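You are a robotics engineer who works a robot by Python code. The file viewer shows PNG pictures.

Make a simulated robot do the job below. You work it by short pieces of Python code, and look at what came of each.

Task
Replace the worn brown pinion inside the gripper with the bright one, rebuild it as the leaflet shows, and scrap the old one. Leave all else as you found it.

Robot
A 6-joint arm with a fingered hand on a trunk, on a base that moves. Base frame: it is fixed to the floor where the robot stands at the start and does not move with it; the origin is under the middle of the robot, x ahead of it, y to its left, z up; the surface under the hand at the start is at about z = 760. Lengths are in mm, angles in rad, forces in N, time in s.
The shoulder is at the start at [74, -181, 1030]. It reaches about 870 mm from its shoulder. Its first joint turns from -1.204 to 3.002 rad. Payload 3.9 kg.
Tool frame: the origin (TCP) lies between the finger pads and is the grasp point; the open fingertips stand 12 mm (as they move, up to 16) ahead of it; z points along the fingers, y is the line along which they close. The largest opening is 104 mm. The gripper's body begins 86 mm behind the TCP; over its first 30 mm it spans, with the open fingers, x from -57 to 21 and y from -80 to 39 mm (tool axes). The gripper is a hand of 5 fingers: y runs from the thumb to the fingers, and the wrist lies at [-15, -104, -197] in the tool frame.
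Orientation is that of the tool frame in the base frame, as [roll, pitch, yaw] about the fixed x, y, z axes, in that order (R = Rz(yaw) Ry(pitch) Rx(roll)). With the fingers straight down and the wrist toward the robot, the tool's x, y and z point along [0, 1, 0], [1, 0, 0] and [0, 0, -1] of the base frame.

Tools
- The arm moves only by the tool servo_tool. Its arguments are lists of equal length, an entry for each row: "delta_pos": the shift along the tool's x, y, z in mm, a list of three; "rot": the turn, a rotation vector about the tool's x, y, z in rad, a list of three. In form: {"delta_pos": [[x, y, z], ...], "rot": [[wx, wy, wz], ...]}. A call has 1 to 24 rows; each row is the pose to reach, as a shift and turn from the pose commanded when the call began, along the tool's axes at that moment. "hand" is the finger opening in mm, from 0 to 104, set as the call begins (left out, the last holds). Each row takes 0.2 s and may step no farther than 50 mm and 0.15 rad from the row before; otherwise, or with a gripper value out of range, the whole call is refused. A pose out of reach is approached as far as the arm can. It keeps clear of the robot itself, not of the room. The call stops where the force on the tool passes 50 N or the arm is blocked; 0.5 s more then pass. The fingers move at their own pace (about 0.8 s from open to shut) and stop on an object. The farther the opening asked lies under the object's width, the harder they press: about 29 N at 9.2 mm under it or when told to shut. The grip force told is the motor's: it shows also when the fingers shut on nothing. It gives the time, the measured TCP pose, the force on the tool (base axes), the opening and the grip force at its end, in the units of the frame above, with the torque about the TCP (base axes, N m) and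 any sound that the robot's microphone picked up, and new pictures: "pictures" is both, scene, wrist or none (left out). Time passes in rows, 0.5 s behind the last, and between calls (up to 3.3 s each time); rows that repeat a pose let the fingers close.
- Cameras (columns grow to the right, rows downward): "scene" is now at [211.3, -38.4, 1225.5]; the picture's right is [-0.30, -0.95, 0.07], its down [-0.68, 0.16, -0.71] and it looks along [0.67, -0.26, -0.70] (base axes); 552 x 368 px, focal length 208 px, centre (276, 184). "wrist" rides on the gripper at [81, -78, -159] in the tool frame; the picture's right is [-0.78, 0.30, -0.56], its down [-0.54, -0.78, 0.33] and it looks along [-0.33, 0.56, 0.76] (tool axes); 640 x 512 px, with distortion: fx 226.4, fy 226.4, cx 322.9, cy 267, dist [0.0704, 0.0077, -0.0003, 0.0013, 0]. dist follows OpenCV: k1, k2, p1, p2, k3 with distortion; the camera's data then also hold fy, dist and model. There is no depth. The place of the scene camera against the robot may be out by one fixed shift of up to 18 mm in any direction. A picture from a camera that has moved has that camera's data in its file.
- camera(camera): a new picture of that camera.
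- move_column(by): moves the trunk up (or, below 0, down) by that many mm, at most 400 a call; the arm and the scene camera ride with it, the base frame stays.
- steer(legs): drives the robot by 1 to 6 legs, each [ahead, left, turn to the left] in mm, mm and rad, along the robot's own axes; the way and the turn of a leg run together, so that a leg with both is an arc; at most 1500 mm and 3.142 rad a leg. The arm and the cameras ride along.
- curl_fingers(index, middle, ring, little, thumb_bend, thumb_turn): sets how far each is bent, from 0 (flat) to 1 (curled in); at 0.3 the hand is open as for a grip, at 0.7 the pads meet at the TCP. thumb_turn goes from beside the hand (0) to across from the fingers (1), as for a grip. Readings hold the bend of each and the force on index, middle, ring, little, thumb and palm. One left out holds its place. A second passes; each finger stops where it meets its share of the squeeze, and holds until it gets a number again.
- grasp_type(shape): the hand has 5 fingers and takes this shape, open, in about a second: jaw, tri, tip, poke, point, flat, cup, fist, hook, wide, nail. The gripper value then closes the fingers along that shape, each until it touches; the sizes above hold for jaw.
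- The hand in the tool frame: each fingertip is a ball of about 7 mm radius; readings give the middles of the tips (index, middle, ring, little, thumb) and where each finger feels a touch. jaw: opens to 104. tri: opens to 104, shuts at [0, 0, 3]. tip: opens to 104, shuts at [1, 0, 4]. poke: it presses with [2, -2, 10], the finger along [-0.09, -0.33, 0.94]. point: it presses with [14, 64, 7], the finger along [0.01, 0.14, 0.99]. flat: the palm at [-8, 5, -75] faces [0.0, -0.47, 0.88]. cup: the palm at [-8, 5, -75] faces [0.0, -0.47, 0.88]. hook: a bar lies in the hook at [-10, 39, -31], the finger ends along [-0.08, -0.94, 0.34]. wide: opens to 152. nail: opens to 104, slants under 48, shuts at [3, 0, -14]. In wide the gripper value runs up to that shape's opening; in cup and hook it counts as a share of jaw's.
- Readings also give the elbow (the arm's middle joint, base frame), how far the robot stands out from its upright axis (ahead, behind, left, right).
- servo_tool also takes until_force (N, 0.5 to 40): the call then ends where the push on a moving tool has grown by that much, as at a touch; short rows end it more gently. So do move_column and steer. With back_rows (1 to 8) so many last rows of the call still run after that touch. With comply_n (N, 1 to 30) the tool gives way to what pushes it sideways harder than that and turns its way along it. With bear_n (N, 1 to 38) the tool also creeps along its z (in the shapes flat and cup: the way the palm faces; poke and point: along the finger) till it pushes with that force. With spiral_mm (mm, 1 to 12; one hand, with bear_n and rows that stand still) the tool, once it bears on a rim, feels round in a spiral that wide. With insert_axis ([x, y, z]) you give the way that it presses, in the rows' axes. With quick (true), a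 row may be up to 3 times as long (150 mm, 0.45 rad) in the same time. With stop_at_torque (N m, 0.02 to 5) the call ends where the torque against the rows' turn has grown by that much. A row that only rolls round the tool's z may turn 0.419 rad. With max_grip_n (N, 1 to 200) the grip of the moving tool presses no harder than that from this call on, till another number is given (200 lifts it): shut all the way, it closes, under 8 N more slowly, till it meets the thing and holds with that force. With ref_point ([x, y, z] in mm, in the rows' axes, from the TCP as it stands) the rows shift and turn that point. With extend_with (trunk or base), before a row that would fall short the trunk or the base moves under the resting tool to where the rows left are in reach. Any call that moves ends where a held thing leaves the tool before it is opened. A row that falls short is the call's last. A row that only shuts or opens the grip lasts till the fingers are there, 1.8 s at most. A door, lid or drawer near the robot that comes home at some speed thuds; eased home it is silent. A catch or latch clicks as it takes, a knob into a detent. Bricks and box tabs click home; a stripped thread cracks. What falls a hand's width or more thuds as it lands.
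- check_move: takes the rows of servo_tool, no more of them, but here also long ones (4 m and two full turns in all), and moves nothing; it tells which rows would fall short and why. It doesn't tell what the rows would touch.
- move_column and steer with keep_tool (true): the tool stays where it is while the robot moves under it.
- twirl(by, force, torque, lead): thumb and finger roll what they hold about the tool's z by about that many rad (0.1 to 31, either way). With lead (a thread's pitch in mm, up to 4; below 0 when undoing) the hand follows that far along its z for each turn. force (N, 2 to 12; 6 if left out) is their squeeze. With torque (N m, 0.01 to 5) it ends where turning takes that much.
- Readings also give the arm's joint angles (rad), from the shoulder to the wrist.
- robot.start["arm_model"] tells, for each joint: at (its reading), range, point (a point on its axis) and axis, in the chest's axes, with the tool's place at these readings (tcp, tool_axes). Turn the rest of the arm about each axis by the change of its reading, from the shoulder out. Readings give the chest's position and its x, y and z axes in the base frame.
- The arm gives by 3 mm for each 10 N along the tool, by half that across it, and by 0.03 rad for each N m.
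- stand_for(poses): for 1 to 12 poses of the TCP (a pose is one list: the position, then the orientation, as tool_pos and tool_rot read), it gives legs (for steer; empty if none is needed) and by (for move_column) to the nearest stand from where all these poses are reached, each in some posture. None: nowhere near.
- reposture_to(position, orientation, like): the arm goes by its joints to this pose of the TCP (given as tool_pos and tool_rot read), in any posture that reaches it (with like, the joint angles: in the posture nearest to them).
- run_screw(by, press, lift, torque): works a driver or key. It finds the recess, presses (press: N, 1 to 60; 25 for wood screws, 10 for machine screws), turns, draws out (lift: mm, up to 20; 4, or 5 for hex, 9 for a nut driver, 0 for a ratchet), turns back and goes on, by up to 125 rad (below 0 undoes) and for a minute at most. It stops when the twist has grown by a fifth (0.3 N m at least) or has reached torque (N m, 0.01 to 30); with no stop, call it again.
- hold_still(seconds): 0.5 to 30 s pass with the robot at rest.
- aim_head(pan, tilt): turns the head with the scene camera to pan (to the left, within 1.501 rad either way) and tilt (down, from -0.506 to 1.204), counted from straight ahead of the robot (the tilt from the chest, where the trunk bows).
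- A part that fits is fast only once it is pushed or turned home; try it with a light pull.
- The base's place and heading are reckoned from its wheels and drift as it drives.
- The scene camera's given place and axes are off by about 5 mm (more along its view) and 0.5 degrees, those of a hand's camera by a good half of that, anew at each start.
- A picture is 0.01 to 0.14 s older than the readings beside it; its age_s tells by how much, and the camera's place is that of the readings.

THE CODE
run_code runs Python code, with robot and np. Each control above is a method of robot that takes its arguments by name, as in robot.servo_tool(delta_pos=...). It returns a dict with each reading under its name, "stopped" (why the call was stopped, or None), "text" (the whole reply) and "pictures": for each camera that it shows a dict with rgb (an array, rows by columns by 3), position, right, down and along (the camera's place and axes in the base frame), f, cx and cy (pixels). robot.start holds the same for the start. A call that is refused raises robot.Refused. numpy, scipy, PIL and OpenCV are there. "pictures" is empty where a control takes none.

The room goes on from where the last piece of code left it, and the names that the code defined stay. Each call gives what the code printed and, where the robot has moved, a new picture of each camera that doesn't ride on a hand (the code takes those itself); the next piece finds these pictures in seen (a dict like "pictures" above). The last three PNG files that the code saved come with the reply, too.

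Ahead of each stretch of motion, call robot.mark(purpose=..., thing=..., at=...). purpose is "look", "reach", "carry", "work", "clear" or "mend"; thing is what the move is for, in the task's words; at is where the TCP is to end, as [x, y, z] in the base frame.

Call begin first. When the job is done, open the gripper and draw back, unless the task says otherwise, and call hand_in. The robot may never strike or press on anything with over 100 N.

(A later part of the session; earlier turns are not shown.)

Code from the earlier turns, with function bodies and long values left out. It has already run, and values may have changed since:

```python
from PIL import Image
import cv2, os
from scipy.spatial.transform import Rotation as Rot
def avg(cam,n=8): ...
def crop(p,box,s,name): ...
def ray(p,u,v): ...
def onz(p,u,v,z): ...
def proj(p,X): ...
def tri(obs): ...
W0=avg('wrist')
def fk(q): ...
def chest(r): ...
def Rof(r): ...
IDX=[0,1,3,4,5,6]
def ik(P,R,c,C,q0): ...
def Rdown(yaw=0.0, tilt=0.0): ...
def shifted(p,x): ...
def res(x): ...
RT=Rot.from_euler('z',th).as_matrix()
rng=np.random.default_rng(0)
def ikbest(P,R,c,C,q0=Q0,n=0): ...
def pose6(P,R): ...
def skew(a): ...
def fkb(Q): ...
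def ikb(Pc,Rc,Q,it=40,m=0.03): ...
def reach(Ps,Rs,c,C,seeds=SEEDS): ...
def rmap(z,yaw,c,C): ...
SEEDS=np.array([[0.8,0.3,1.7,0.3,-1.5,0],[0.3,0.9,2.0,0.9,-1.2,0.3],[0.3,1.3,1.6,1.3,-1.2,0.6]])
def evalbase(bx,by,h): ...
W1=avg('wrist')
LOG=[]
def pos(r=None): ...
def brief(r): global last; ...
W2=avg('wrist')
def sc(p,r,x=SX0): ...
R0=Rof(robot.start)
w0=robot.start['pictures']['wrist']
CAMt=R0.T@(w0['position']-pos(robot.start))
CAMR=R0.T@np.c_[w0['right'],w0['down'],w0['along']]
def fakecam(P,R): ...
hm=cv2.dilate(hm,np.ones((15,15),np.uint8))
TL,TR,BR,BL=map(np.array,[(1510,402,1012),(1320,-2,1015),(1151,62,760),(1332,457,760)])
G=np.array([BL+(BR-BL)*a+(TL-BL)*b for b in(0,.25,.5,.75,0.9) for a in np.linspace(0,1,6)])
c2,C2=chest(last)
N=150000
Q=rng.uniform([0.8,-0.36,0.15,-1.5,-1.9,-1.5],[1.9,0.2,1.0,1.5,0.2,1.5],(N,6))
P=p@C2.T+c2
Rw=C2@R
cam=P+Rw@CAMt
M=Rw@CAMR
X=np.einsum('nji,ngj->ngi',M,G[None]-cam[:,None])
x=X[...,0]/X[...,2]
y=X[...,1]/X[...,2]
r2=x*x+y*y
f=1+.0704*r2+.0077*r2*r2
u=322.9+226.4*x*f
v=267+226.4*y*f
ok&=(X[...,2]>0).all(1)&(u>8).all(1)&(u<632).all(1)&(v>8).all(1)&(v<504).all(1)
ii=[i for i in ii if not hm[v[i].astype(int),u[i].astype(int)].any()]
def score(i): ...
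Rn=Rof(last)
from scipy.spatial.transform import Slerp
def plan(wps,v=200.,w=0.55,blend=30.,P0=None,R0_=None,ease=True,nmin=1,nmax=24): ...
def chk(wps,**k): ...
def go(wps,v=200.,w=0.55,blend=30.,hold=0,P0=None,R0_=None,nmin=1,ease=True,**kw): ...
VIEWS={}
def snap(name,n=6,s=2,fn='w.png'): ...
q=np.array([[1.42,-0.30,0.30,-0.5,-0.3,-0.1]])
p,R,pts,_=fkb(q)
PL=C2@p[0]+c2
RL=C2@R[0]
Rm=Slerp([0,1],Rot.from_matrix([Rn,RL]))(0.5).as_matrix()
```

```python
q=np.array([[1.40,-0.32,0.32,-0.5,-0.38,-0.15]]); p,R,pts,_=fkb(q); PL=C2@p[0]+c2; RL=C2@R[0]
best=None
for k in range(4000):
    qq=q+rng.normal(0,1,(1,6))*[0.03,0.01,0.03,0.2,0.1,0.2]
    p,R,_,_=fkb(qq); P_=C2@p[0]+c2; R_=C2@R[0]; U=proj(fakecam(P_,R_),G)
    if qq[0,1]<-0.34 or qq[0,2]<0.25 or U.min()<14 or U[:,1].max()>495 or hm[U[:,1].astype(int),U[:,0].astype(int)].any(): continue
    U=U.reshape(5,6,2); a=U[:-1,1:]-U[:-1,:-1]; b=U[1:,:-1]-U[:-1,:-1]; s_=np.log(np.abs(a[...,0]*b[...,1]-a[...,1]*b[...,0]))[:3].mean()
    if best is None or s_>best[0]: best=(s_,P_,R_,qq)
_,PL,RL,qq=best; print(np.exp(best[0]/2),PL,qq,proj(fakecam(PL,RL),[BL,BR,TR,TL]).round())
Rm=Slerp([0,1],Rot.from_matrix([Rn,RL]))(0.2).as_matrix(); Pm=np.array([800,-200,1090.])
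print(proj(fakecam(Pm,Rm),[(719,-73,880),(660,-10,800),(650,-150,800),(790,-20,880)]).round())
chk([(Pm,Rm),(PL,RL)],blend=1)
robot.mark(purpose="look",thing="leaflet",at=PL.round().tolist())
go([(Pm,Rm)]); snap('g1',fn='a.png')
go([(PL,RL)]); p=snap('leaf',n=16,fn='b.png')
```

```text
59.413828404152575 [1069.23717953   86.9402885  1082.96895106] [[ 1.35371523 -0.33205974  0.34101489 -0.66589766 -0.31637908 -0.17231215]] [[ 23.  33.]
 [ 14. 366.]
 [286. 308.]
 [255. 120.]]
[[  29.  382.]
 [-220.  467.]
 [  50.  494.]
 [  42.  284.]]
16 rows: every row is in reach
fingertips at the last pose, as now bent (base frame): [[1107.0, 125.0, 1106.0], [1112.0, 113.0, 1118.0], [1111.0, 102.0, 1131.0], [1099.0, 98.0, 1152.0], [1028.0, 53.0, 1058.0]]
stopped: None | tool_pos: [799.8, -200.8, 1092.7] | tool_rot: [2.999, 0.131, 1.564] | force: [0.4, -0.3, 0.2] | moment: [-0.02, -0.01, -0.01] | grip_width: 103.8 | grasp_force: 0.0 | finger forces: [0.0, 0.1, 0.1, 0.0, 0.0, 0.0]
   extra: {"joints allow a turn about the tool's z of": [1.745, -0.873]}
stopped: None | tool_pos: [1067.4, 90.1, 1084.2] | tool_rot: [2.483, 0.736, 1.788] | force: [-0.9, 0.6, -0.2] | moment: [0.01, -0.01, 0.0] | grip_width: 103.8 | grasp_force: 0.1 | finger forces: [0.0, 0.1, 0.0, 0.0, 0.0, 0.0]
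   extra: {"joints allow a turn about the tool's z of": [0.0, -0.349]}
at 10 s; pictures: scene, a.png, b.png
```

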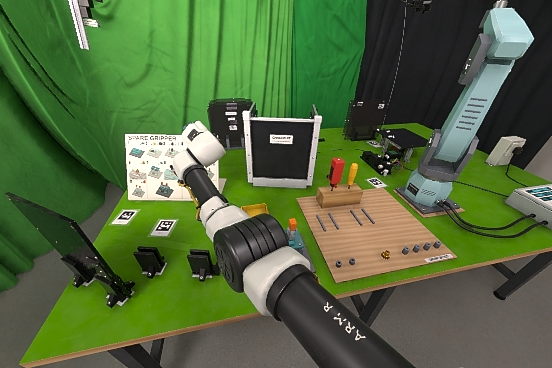

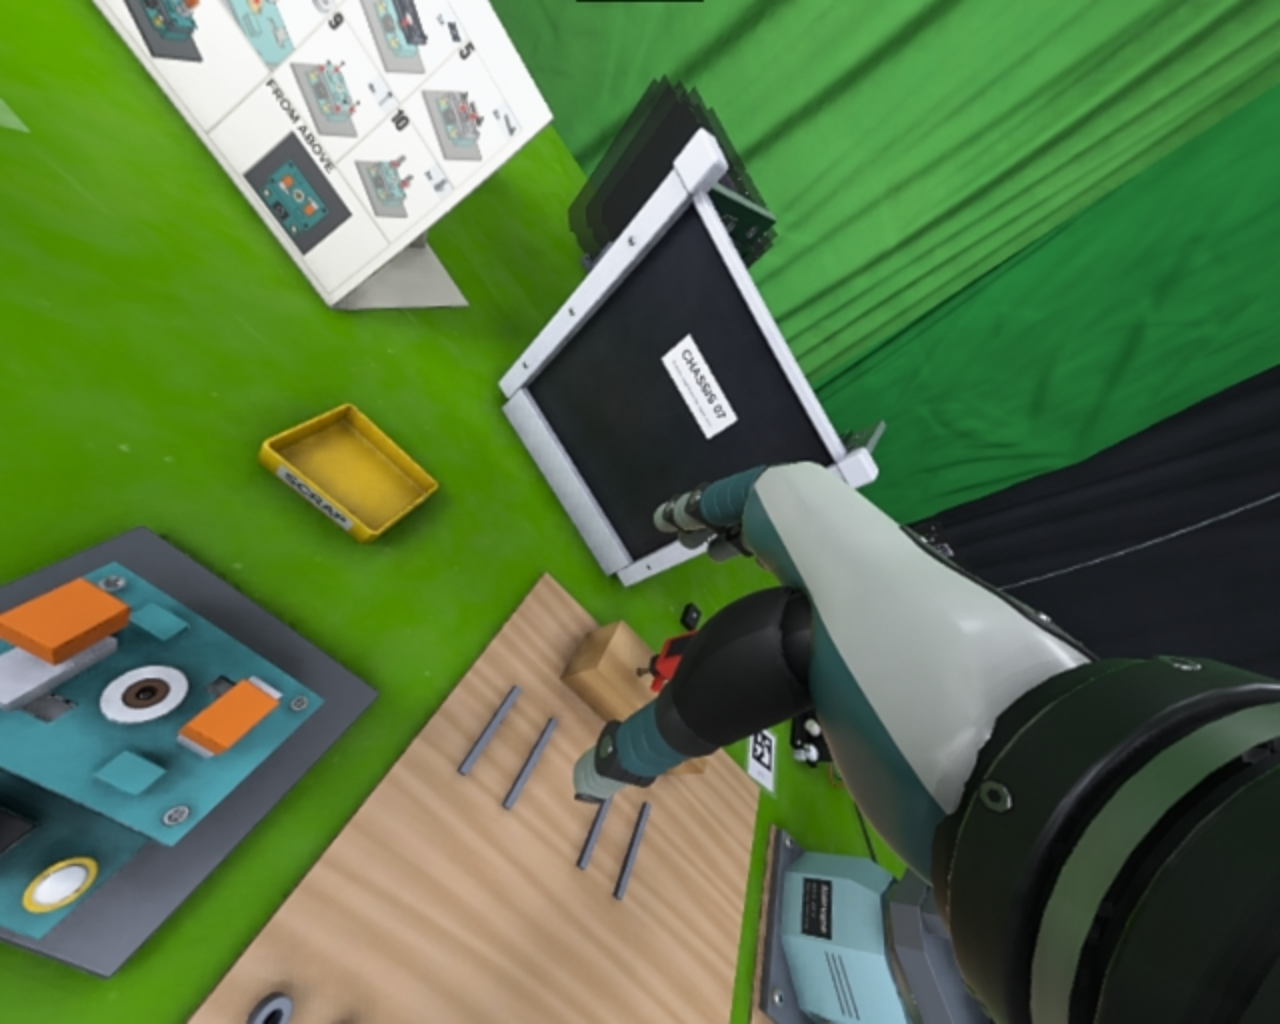

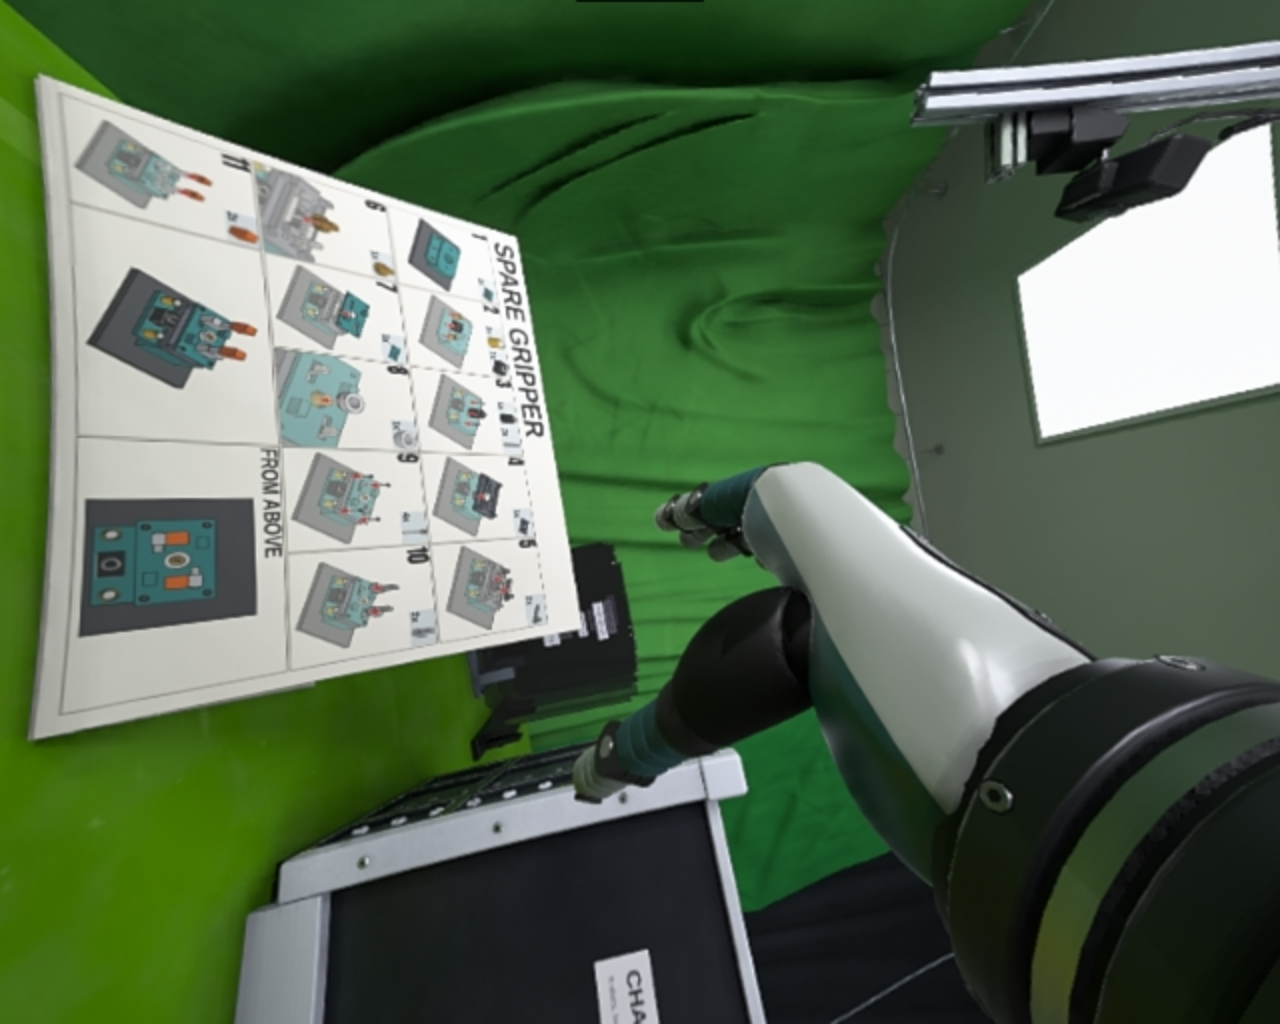

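```python
p=VIEWS['leaf']
def und(p,uv):
    K=np.array([[p['f'],0,p['cx']],[0,p['fy'],p['cy']],[0,0,1.]])
    return cv2.undistortPointsIter(np.array(uv,float).reshape(-1,1,2),K,np.array(p['dist'],float),None,None,(3,50,1e-9)).reshape(-1,2)
def dis(p,x,y):
    k1,k2,p1,p2,k3=p['dist']; r2=x*x+y*y; f=1+k1*r2+k2*r2*r2
    return p['cx']+p['f']*(x*f+2*p1*x*y+p2*(r2+2*x*x)), p['cy']+p['fy']*(y*f+p1*(r2+2*y*y)+2*p2*x*y)
cor=np.array([(517,236),(579,628),(30,738),(37,75)])/2-.25
Wd,Hd=2700,1900
H=cv2.getPerspectiveTransform(np.float32([(0,0),(Wd,0),(Wd,Hd),(0,Hd)]),np.float32(und(p,cor)))
gx,gy=np.meshgrid(np.arange(Wd),np.arange(Hd)); g=np.stack([gx,gy,np.ones_like(gx)],-1)@H.T
u,v=dis(p,g[...,0]/g[...,2],g[...,1]/g[...,2])
src=p['rgb'].astype(np.float32); src=src+0.9*(src-cv2.GaussianBlur(src,(0,0),1.0))
L=np.clip(cv2.remap(src,u.astype(np.float32),v.astype(np.float32),cv2.INTER_LANCZOS4)*1.15,0,255).astype(np.uint8)
Image.fromarray(L[150:1330,:1650]).save('a.png'); Image.fromarray(L[150:1330,1500:]).save('b.png'); Image.fromarray(L[1250:,:]).resize((1890,455)).save('c.png')
```

```text
at 10 s; pictures: a.png, b.png, c.png
```

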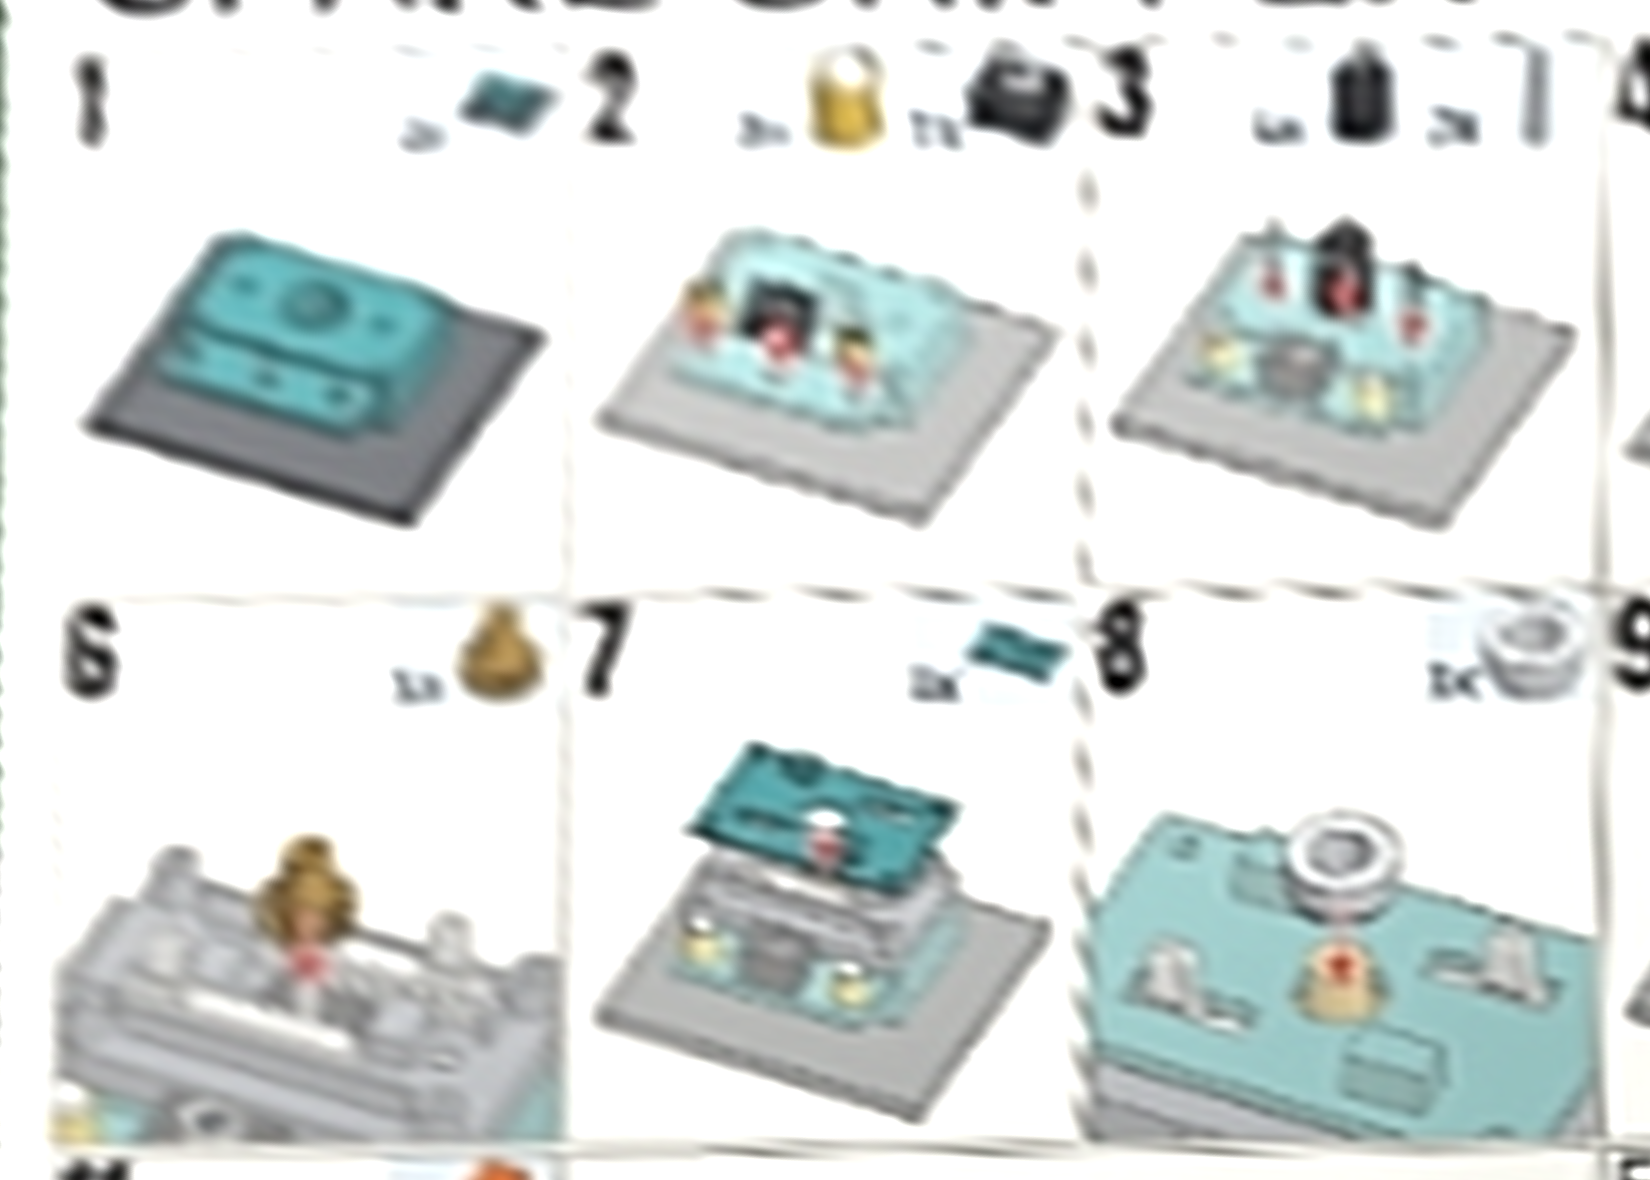

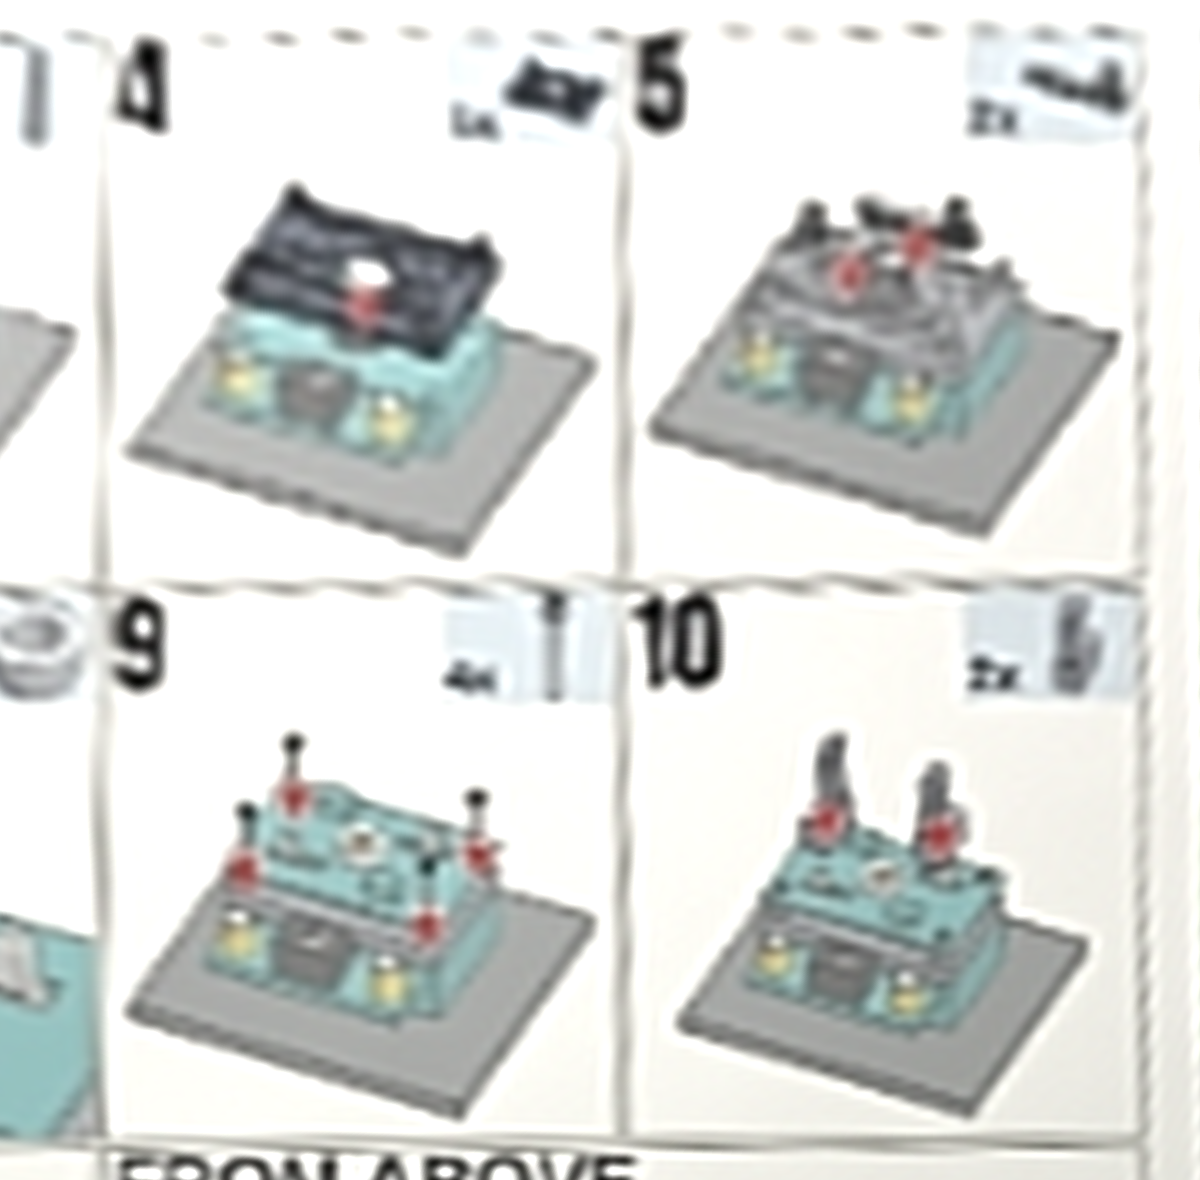

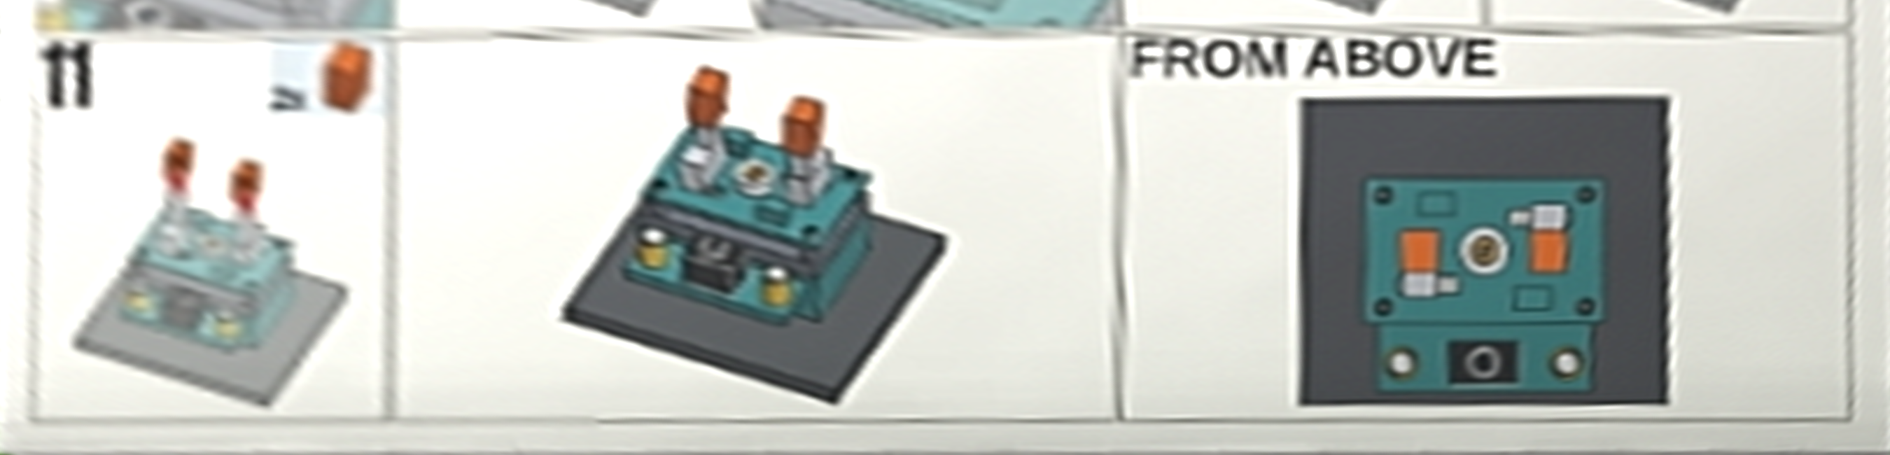

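```python
from PIL import ImageDraw
def zoom(p,box,s,name,marks=None,step=10,gain=1.0,lines=None):
    x0,y0,x1,y1=map(int,box)
    M=np.float32([[s,0,-(x0)*s],[0,s,-(y0)*s]])   # pixel centre (u,v) -> ((u-x0)*s,(v-y0)*s)
    a=cv2.warpAffine(p['rgb'],M,(int((x1-x0)*s),int((y1-y0)*s)),flags=cv2.INTER_CUBIC)
    im=Image.fromarray(np.clip(a*float(gain),0,255).astype(np.uint8)); d=ImageDraw.Draw(im)
    for u in range(-(-x0//step)*step,x1,step): d.line([((u-x0)*s,0),((u-x0)*s,8)],fill='white'); d.text(((u-x0)*s+2,8),str(u),fill='white')
    for v in range(-(-y0//step)*step,y1,step): d.line([(0,(v-y0)*s),(8,(v-y0)*s)],fill='white'); d.text((10,(v-y0)*s-5),str(v),fill='white')
    if marks is not None:
        for u,v in marks: X,Y=(u-x0)*s,(v-y0)*s; d.line([(X-5,Y),(X+5,Y)],fill='magenta'); d.line([(X,Y-5),(X,Y+5)],fill='magenta')
    if lines is not None:
        for l in lines: d.line([((u-x0)*s,(v-y0)*s) for u,v in l],fill='magenta')
    if name: im.save(name)
    return im
zoom(VIEWS['g1'],(0,260,200,500),6,'a.png'); zoom(W2,(0,140,180,330),7,'b.png'); zoom(W1,(0,60,180,310),5,'c.png')
```

```text
at 10 s; pictures: a.png, b.png, c.png
```

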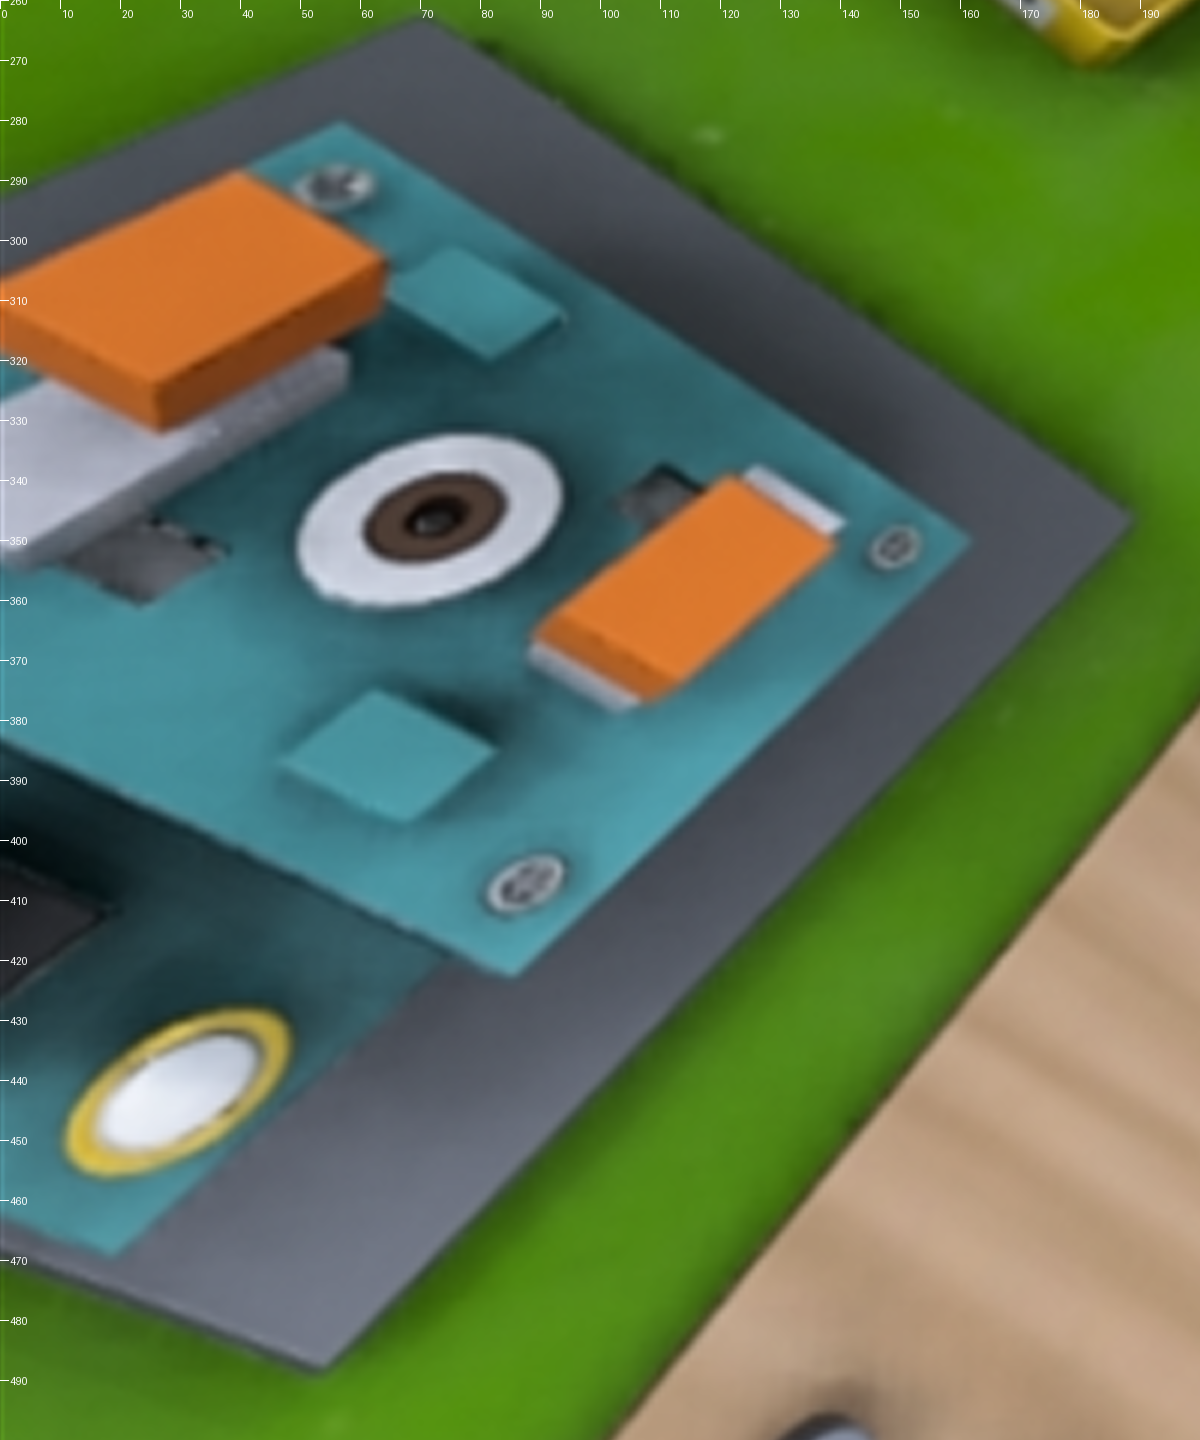

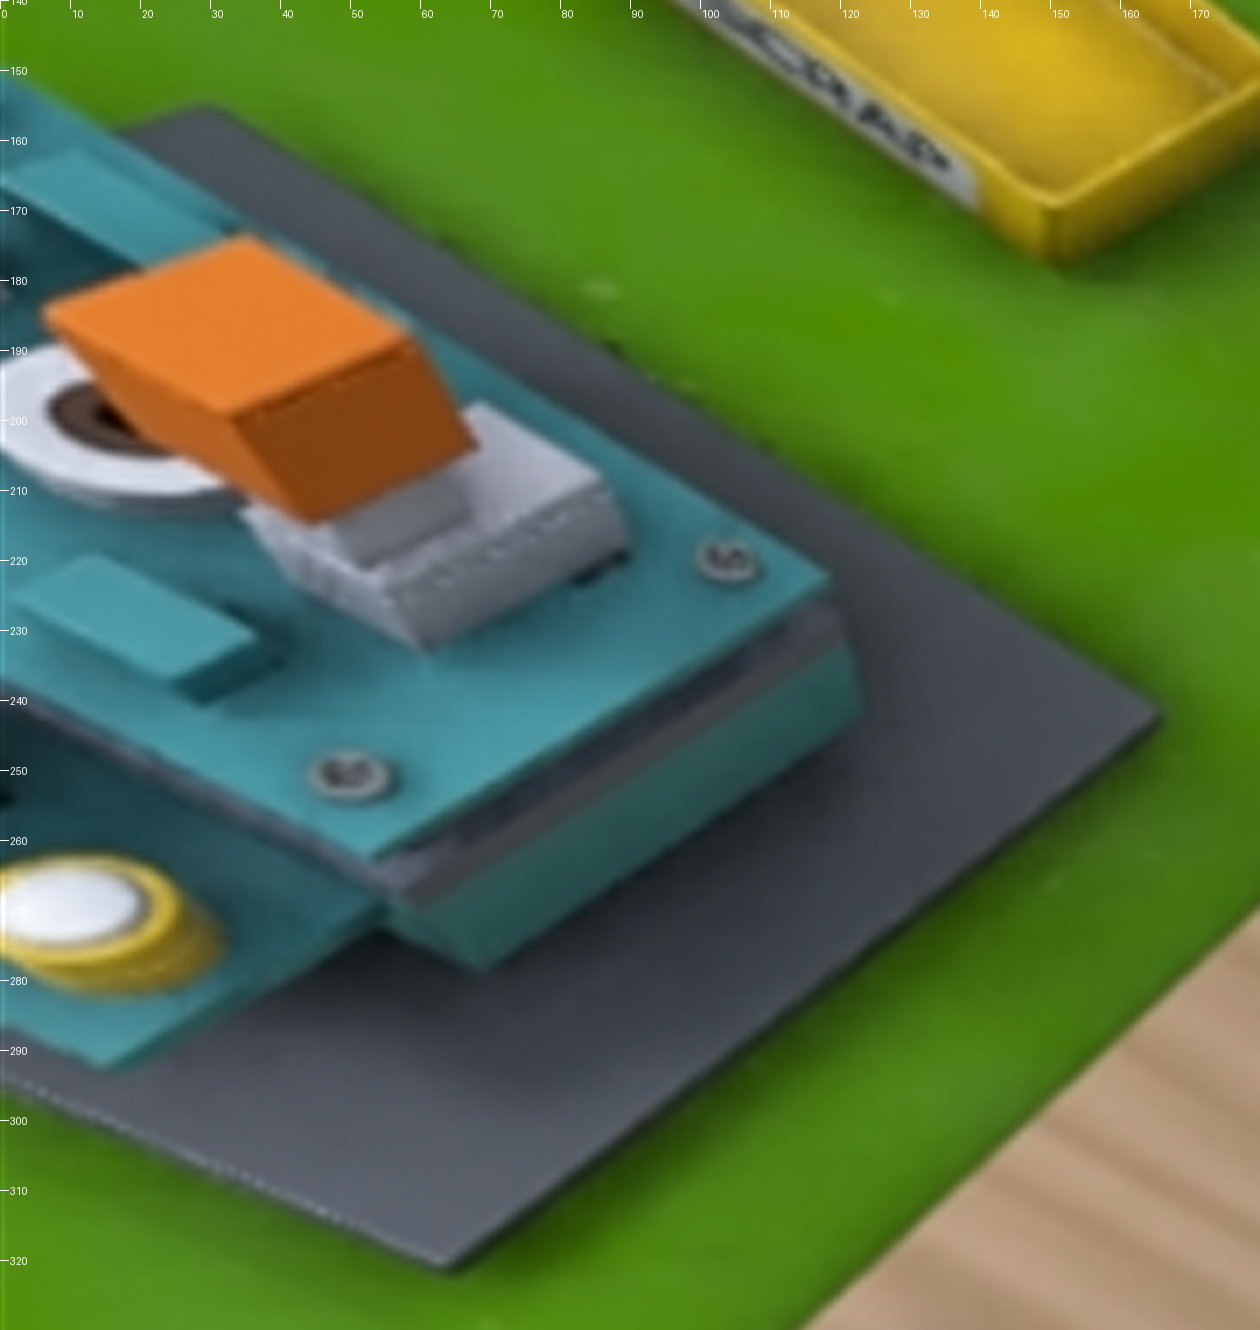

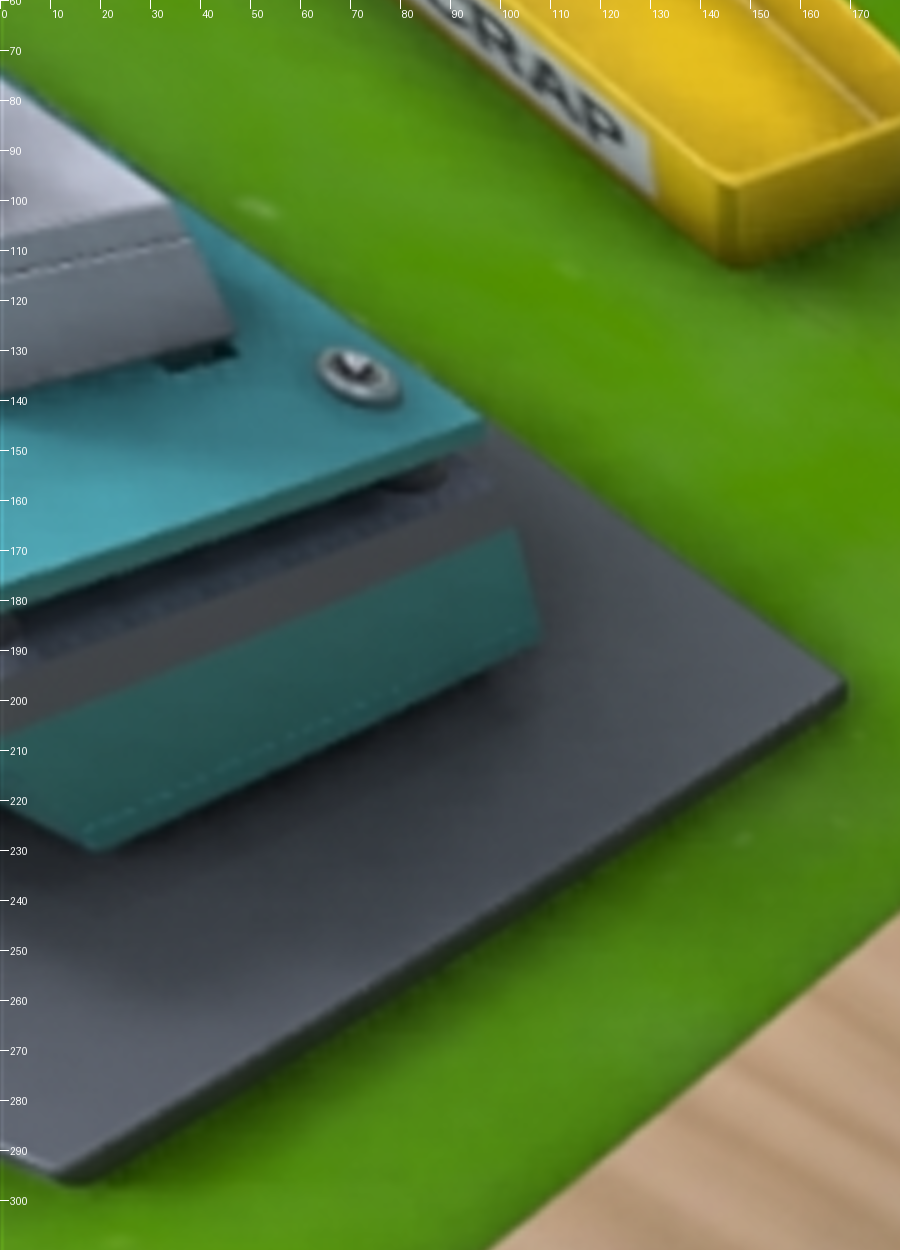

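```python
OBS={}
def add(view,org,s,**pts):
    for n,(x,y) in pts.items(): OBS.setdefault(n,{})[view]=(org[0]+x/s,org[1]+y/s)
# names: N near, F far, L left, R right
add('g1',(0,260),6,covFL=(340,120),covFR=(972,540),covNR=(512,978),scFL=(333,187),scFR=(895,547),scNR=(525,883),hub=(437,517),
    jigFR=(1135,517),jigNR=(321,1369),jigFL=(420,13),padR_FL=(735,474),padR_FR=(838,541),padR_NR=(678,683),padR_NL=(566,611),
    tabN_FL=(373,688),tabN_FR=(497,750),tabN_NR=(406,824),tabN_NL=(278,763),tabF_FL=(456,246),tabF_NL=(372,287),shelfNR=(112,1255),fiR_FL=(754,465),fiR_FR=(846,522),lampR=(178,1092))
add('W2',(0,140),7,covFR=(830,576),covNR=(370,857),scFR=(727,558),scNR=(349,773),hub=(130,414),jigFR=(1163,711),jigNR=(445,1266),jigFL=(207,101),
    padR_FL=(245,233),padR_FR=(411,337),padR_NR=(231,417),padR_NL=(41,310),tabN_FL=(95,553),tabN_FR=(258,634),tabN_NR=(172,682),tabN_NL=(8,594),tabF_FL=(79,148),tabF_NL=(0,182),shelfNR=(107,1066),fiR_FL=(481,402),fiR_FR=(598,474),lampR=(62,902))
add('W1',(0,60),5,covFR=(485,417),scFR=(358,374),jigFR=(848,682),jigNR=(62,1172),fiR_FR=(169,199))
for n,o in OBS.items():
    if len(o)>1:
        X,e=tri([(VIEWS[k],*uv) for k,uv in o.items()]); print(n,X.round(1),(RT.T@X).round(1),e)
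```

```text
covFR [ 778.3 -149.2  850. ] [792.3  18.6 850. ] [0.36, 1.43, 1.1]
covNR [ 699.5 -133.   851.8] [711.8  17.8 851.8] [0.57, 0.57]
scFR [ 771.7 -137.5  853. ] [783.4  28.7 853. ] [0.42, 1.4, 1.03]
scNR [ 710.4 -124.9  855.9] [720.7  28.  855.9] [0.68, 0.68]
hub [751.4 -77.8 862.8] [750.8  82.7 862.8] [0.74, 0.74]
jigFR [ 814.8 -191.   767.9] [836.8 -14.5 767.9] [0.63, 1.64, 1.16]
jigNR [ 649.9 -157.   769.4] [668.4 -16.2 769.4] [0.3, 1.42, 1.14]
jigFL [852.8   2.1 773.1] [833.1 182.3 773.1] [0.54, 0.54]
padR_FL [ 757.6 -105.4  931.2] [762.8  57.1 931.2] [0.87, 0.87]
padR_FR [ 754.3 -122.8  929.3] [763.2  39.4 929.3] [1.02, 1.02]
padR_NR [ 732.3 -118.6  929.2] [740.8  38.9 929.2] [0.43, 0.43]
padR_NL [ 735.8 -101.4  931.3] [740.6  56.4 931.3] [0.79, 0.79]
tabN_FL [728.2 -89.2 863.6] [730.6  66.7 863.6] [0.77, 0.77]
tabN_FR [ 724.6 -108.2  864.1] [731.1  47.4 864.1] [0.75, 0.75]
tabN_NR [ 713.7 -105.8  862.5] [719.9  47.4 862.5] [0.87, 0.87]
tabN_NL [717.5 -87.6 864.2] [719.8  66.  864.2] [0.48, 0.48]
tabF_FL [789.1 -49.8 864.7] [781.8 118.1 864.7] [0.45, 0.45]
tabF_NL [779.8 -46.2 860.4] [772.  119.7 860.4] [0.36, 0.36]
shelfNR [ 663.9 -118.1  816.5] [673.9  24.9 816.5] [0.76, 0.76]
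fiR_FL [ 771.4 -107.7  875.8] [776.7  57.7 875.8] [0.45, 0.45]
fiR_FR [ 768.  -125.7  875.7] [777.2  39.5 875.7] [0.65, 1.53, 0.95]
lampR [ 681.9 -108.8  840.9] [689.5  37.7 840.9] [0.66, 0.66]
at 10 s; pictures: none, as the robot has not moved
```

```python
def T2B(p): return RT@np.array(p,float)
def RY(deg,tilt=0.): return RT@Rdown(np.radians(deg),np.radians(tilt))
def qnow(): return np.array(last['joint angles'])[IDX]
def canreach(PR,cC=None):
    cC=cC or chest(last)
    Q,e=reach([p for p,_ in PR],[R for _,R in PR],*cC,seeds=np.vstack([qnow(),SEEDS]))
    return Q,e
for P in [(800,100,1000),(770,60,990),(750,48,960),(758,48,870),(743,117,870)]:
    ys=[-20,0,20,40,60,80,90,100]
    Q,e=canreach([(T2B(P),RY(y)) for y in ys]); print(P,dict(zip(ys,e.round())), Q[1].round(2))
for P,y in [((790,70,990),75),((770,70,990),80)]:
    print(proj(fakecam(T2B(P),RY(y)),[T2B(x) for x in [(712,18,851),(792,18,851),(792,148,851),(712,148,851),(752,48,930),(752,117,930),(668,-16,769)]]).round().tolist())
```

```text
(800, 100, 1000) {-20: np.float64(0.0), 0: np.float64(0.0), 20: np.float64(0.0), 40: np.float64(0.0), 60: np.float64(0.0), 80: np.float64(16.0), 90: np.float64(33.0), 100: np.float64(49.0)} [ 0.85 -0.12  1.66 -0.18 -1.8   0.06]
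(770, 60, 990) {-20: np.float64(0.0), 0: np.float64(0.0), 20: np.float64(0.0), 40: np.float64(0.0), 60: np.float64(0.0), 80: np.float64(26.0), 90: np.float64(48.0), 100: np.float64(71.0)} [ 0.76 -0.01  1.83 -0.07 -1.87  0.07]
(750, 48, 960) {-20: np.float64(0.0), 0: np.float64(0.0), 20: np.float64(0.0), 40: np.float64(0.0), 60: np.float64(0.0), 80: np.float64(15.0), 90: np.float64(39.0), 100: np.float64(65.0)} [ 0.64  0.03  1.91 -0.04 -1.84  0.08]
(758, 48, 870) {-20: np.float64(0.0), 0: np.float64(0.0), 20: np.float64(0.0), 40: np.float64(0.0), 60: np.float64(0.0), 80: np.float64(0.0), 90: np.float64(0.0), 100: np.float64(18.0)} [ 0.49  0.03  1.8  -0.04 -1.58  0.09]
(743, 117, 870) {-20: np.float64(0.0), 0: np.float64(0.0), 20: np.float64(0.0), 40: np.float64(0.0), 60: np.float64(0.0), 80: np.float64(0.0), 90: np.float64(0.0), 100: np.float64(22.0)} [ 0.48 -0.22  1.81 -0.27 -1.57  0.04]
[[175.0, 370.0], [253.0, 376.0], [274.0, 277.0], [216.0, 258.0], [246.0, 337.0], [262.0, 270.0], [106.0, 404.0]]
[[194.0, 366.0], [265.0, 378.0], [290.0, 283.0], [238.0, 262.0], [266.0, 338.0], [283.0, 275.0], [127.0, 393.0]]
at 10 s; pictures: none, as the robot has not moved
```

```python
P=T2B((775,55,985)); R=RY(58)
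r=chk([(P,R)])
if 'every row is in reach' in r['text']:
    robot.mark(purpose="reach",thing="gripper finger",at=P.round().tolist())
    go([(P,R)]); 
    r=brief(robot.grasp_type(shape='tip')); print(r['fingertips'],r['bend'])
    snap('g2',n=10,fn='a.png'); S3=avg('scene'); zoom(S3,(200,100,400,300),6,'b.png')
```

```text
11 rows: every row is in reach
fingertips at the last pose, as now bent (base frame): [[805.0, -66.0, 982.0], [818.0, -77.0, 981.0], [830.0, -89.0, 985.0], [840.0, -101.0, 1004.0], [728.0, -154.0, 983.0]]
stopped: None | tool_pos: [766.9, -113.0, 984.1] | tool_rot: [3.138, 0.005, 2.375] | force: [-0.1, 0.7, 0.2] | moment: [0.01, 0.03, 0.02] | grip_width: 103.8 | grasp_force: 0.1 | finger forces: [0.0, 0.0, 0.0, 0.1, 0.0, 0.0]
   extra: {"joints allow a turn about the tool's z of": [2.269, -0.175]}
stopped: None | tool_pos: [767.1, -112.9, 984.2] | tool_rot: [3.138, 0.005, 2.375] | force: [-1.3, 0.5, 0.8] | moment: [-0.02, -0.03, 0.0] | grip_width: 103.8 | grasp_force: 0.1 | finger forces: [0.0, 0.0, 0.0, 0.0, 0.0, 0.0]
[[1.1, 57.6, 2.6], [-9.2, -2.9, -42.7], [-24.9, -6.8, -49.6], [-37.4, -9.1, -55.9], [-0.2, -59.1, 2.1]] [0.31, 0.9, 0.92, 0.92, 0.3, 0.97]
at 15 s; pictures: scene, a.png, b.png
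```

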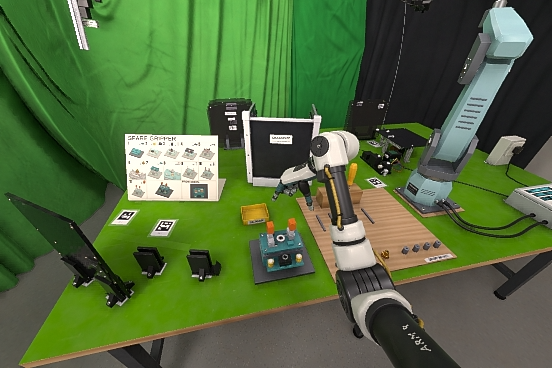

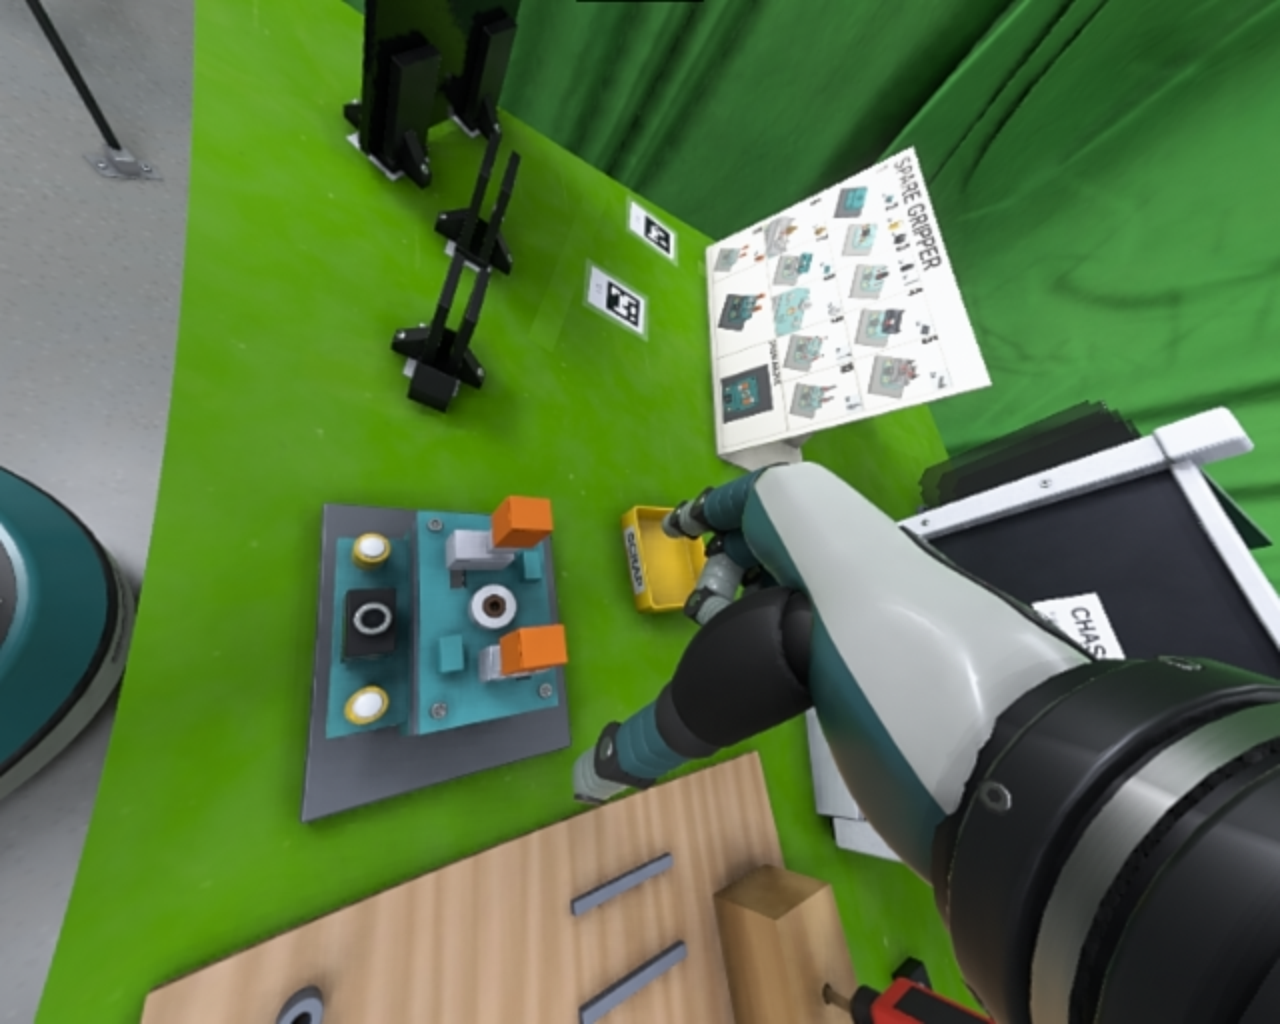

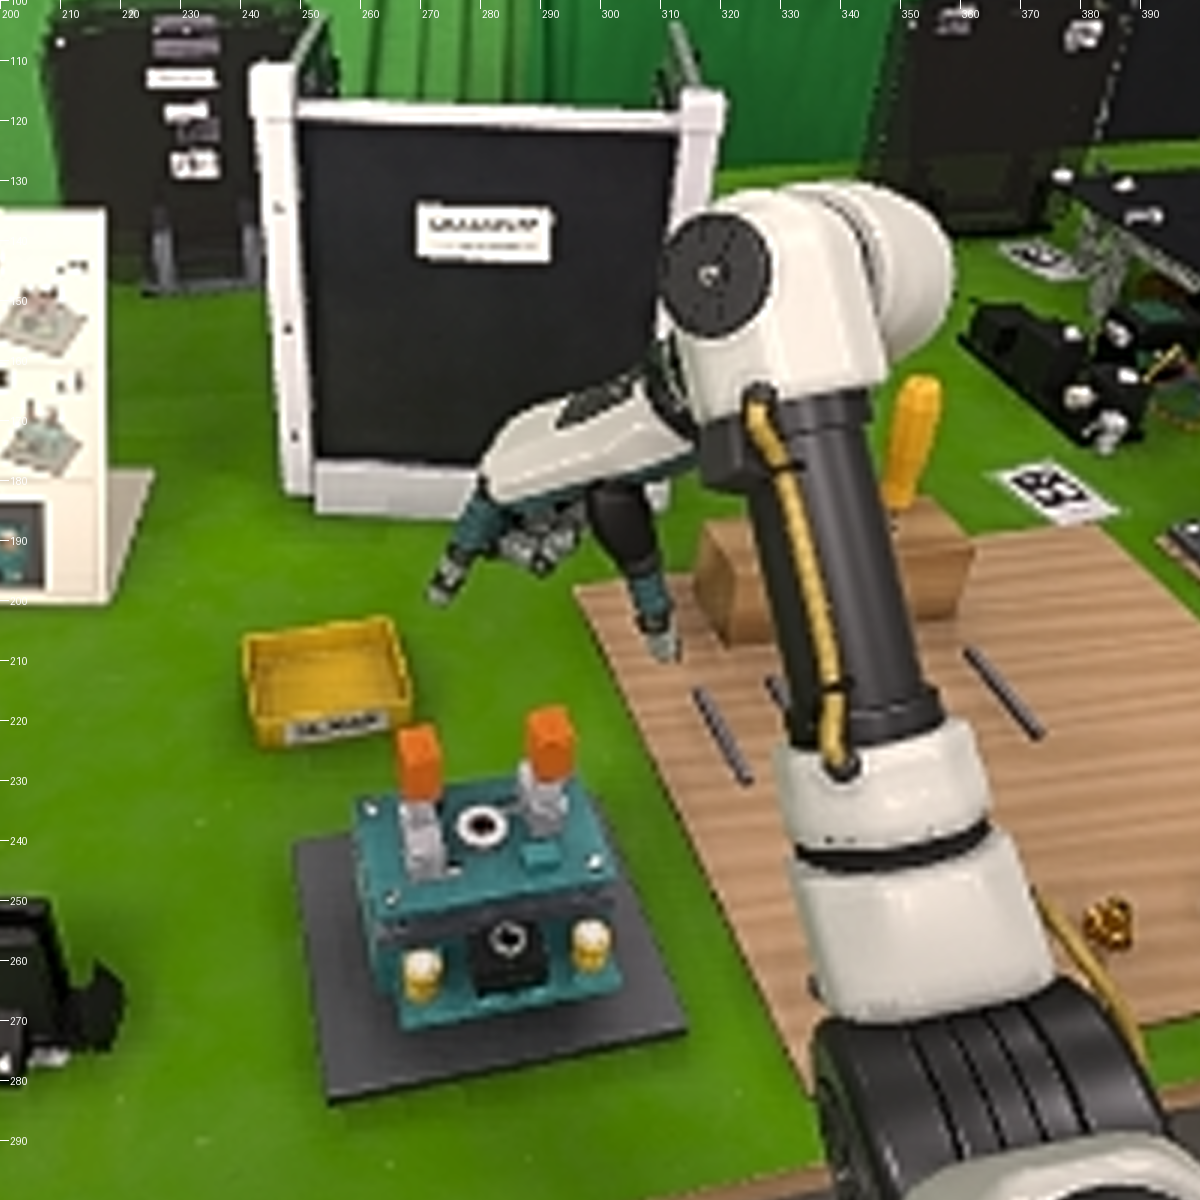

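```python
zoom(VIEWS['g2'],(140,240,300,420),8,'a.png'); zoom(VIEWS['g2'],(205,240,295,375),11,'b.png',gain=1.15); zoom(VIEWS['g2'],(270,220,420,410),7,'c.png',gain=1.3,marks=proj(VIEWS['g2'],pos()+np.array(last['fingertips'])@Rof(last).T))
```

```text
at 15 s; pictures: a.png, b.png, c.png
```

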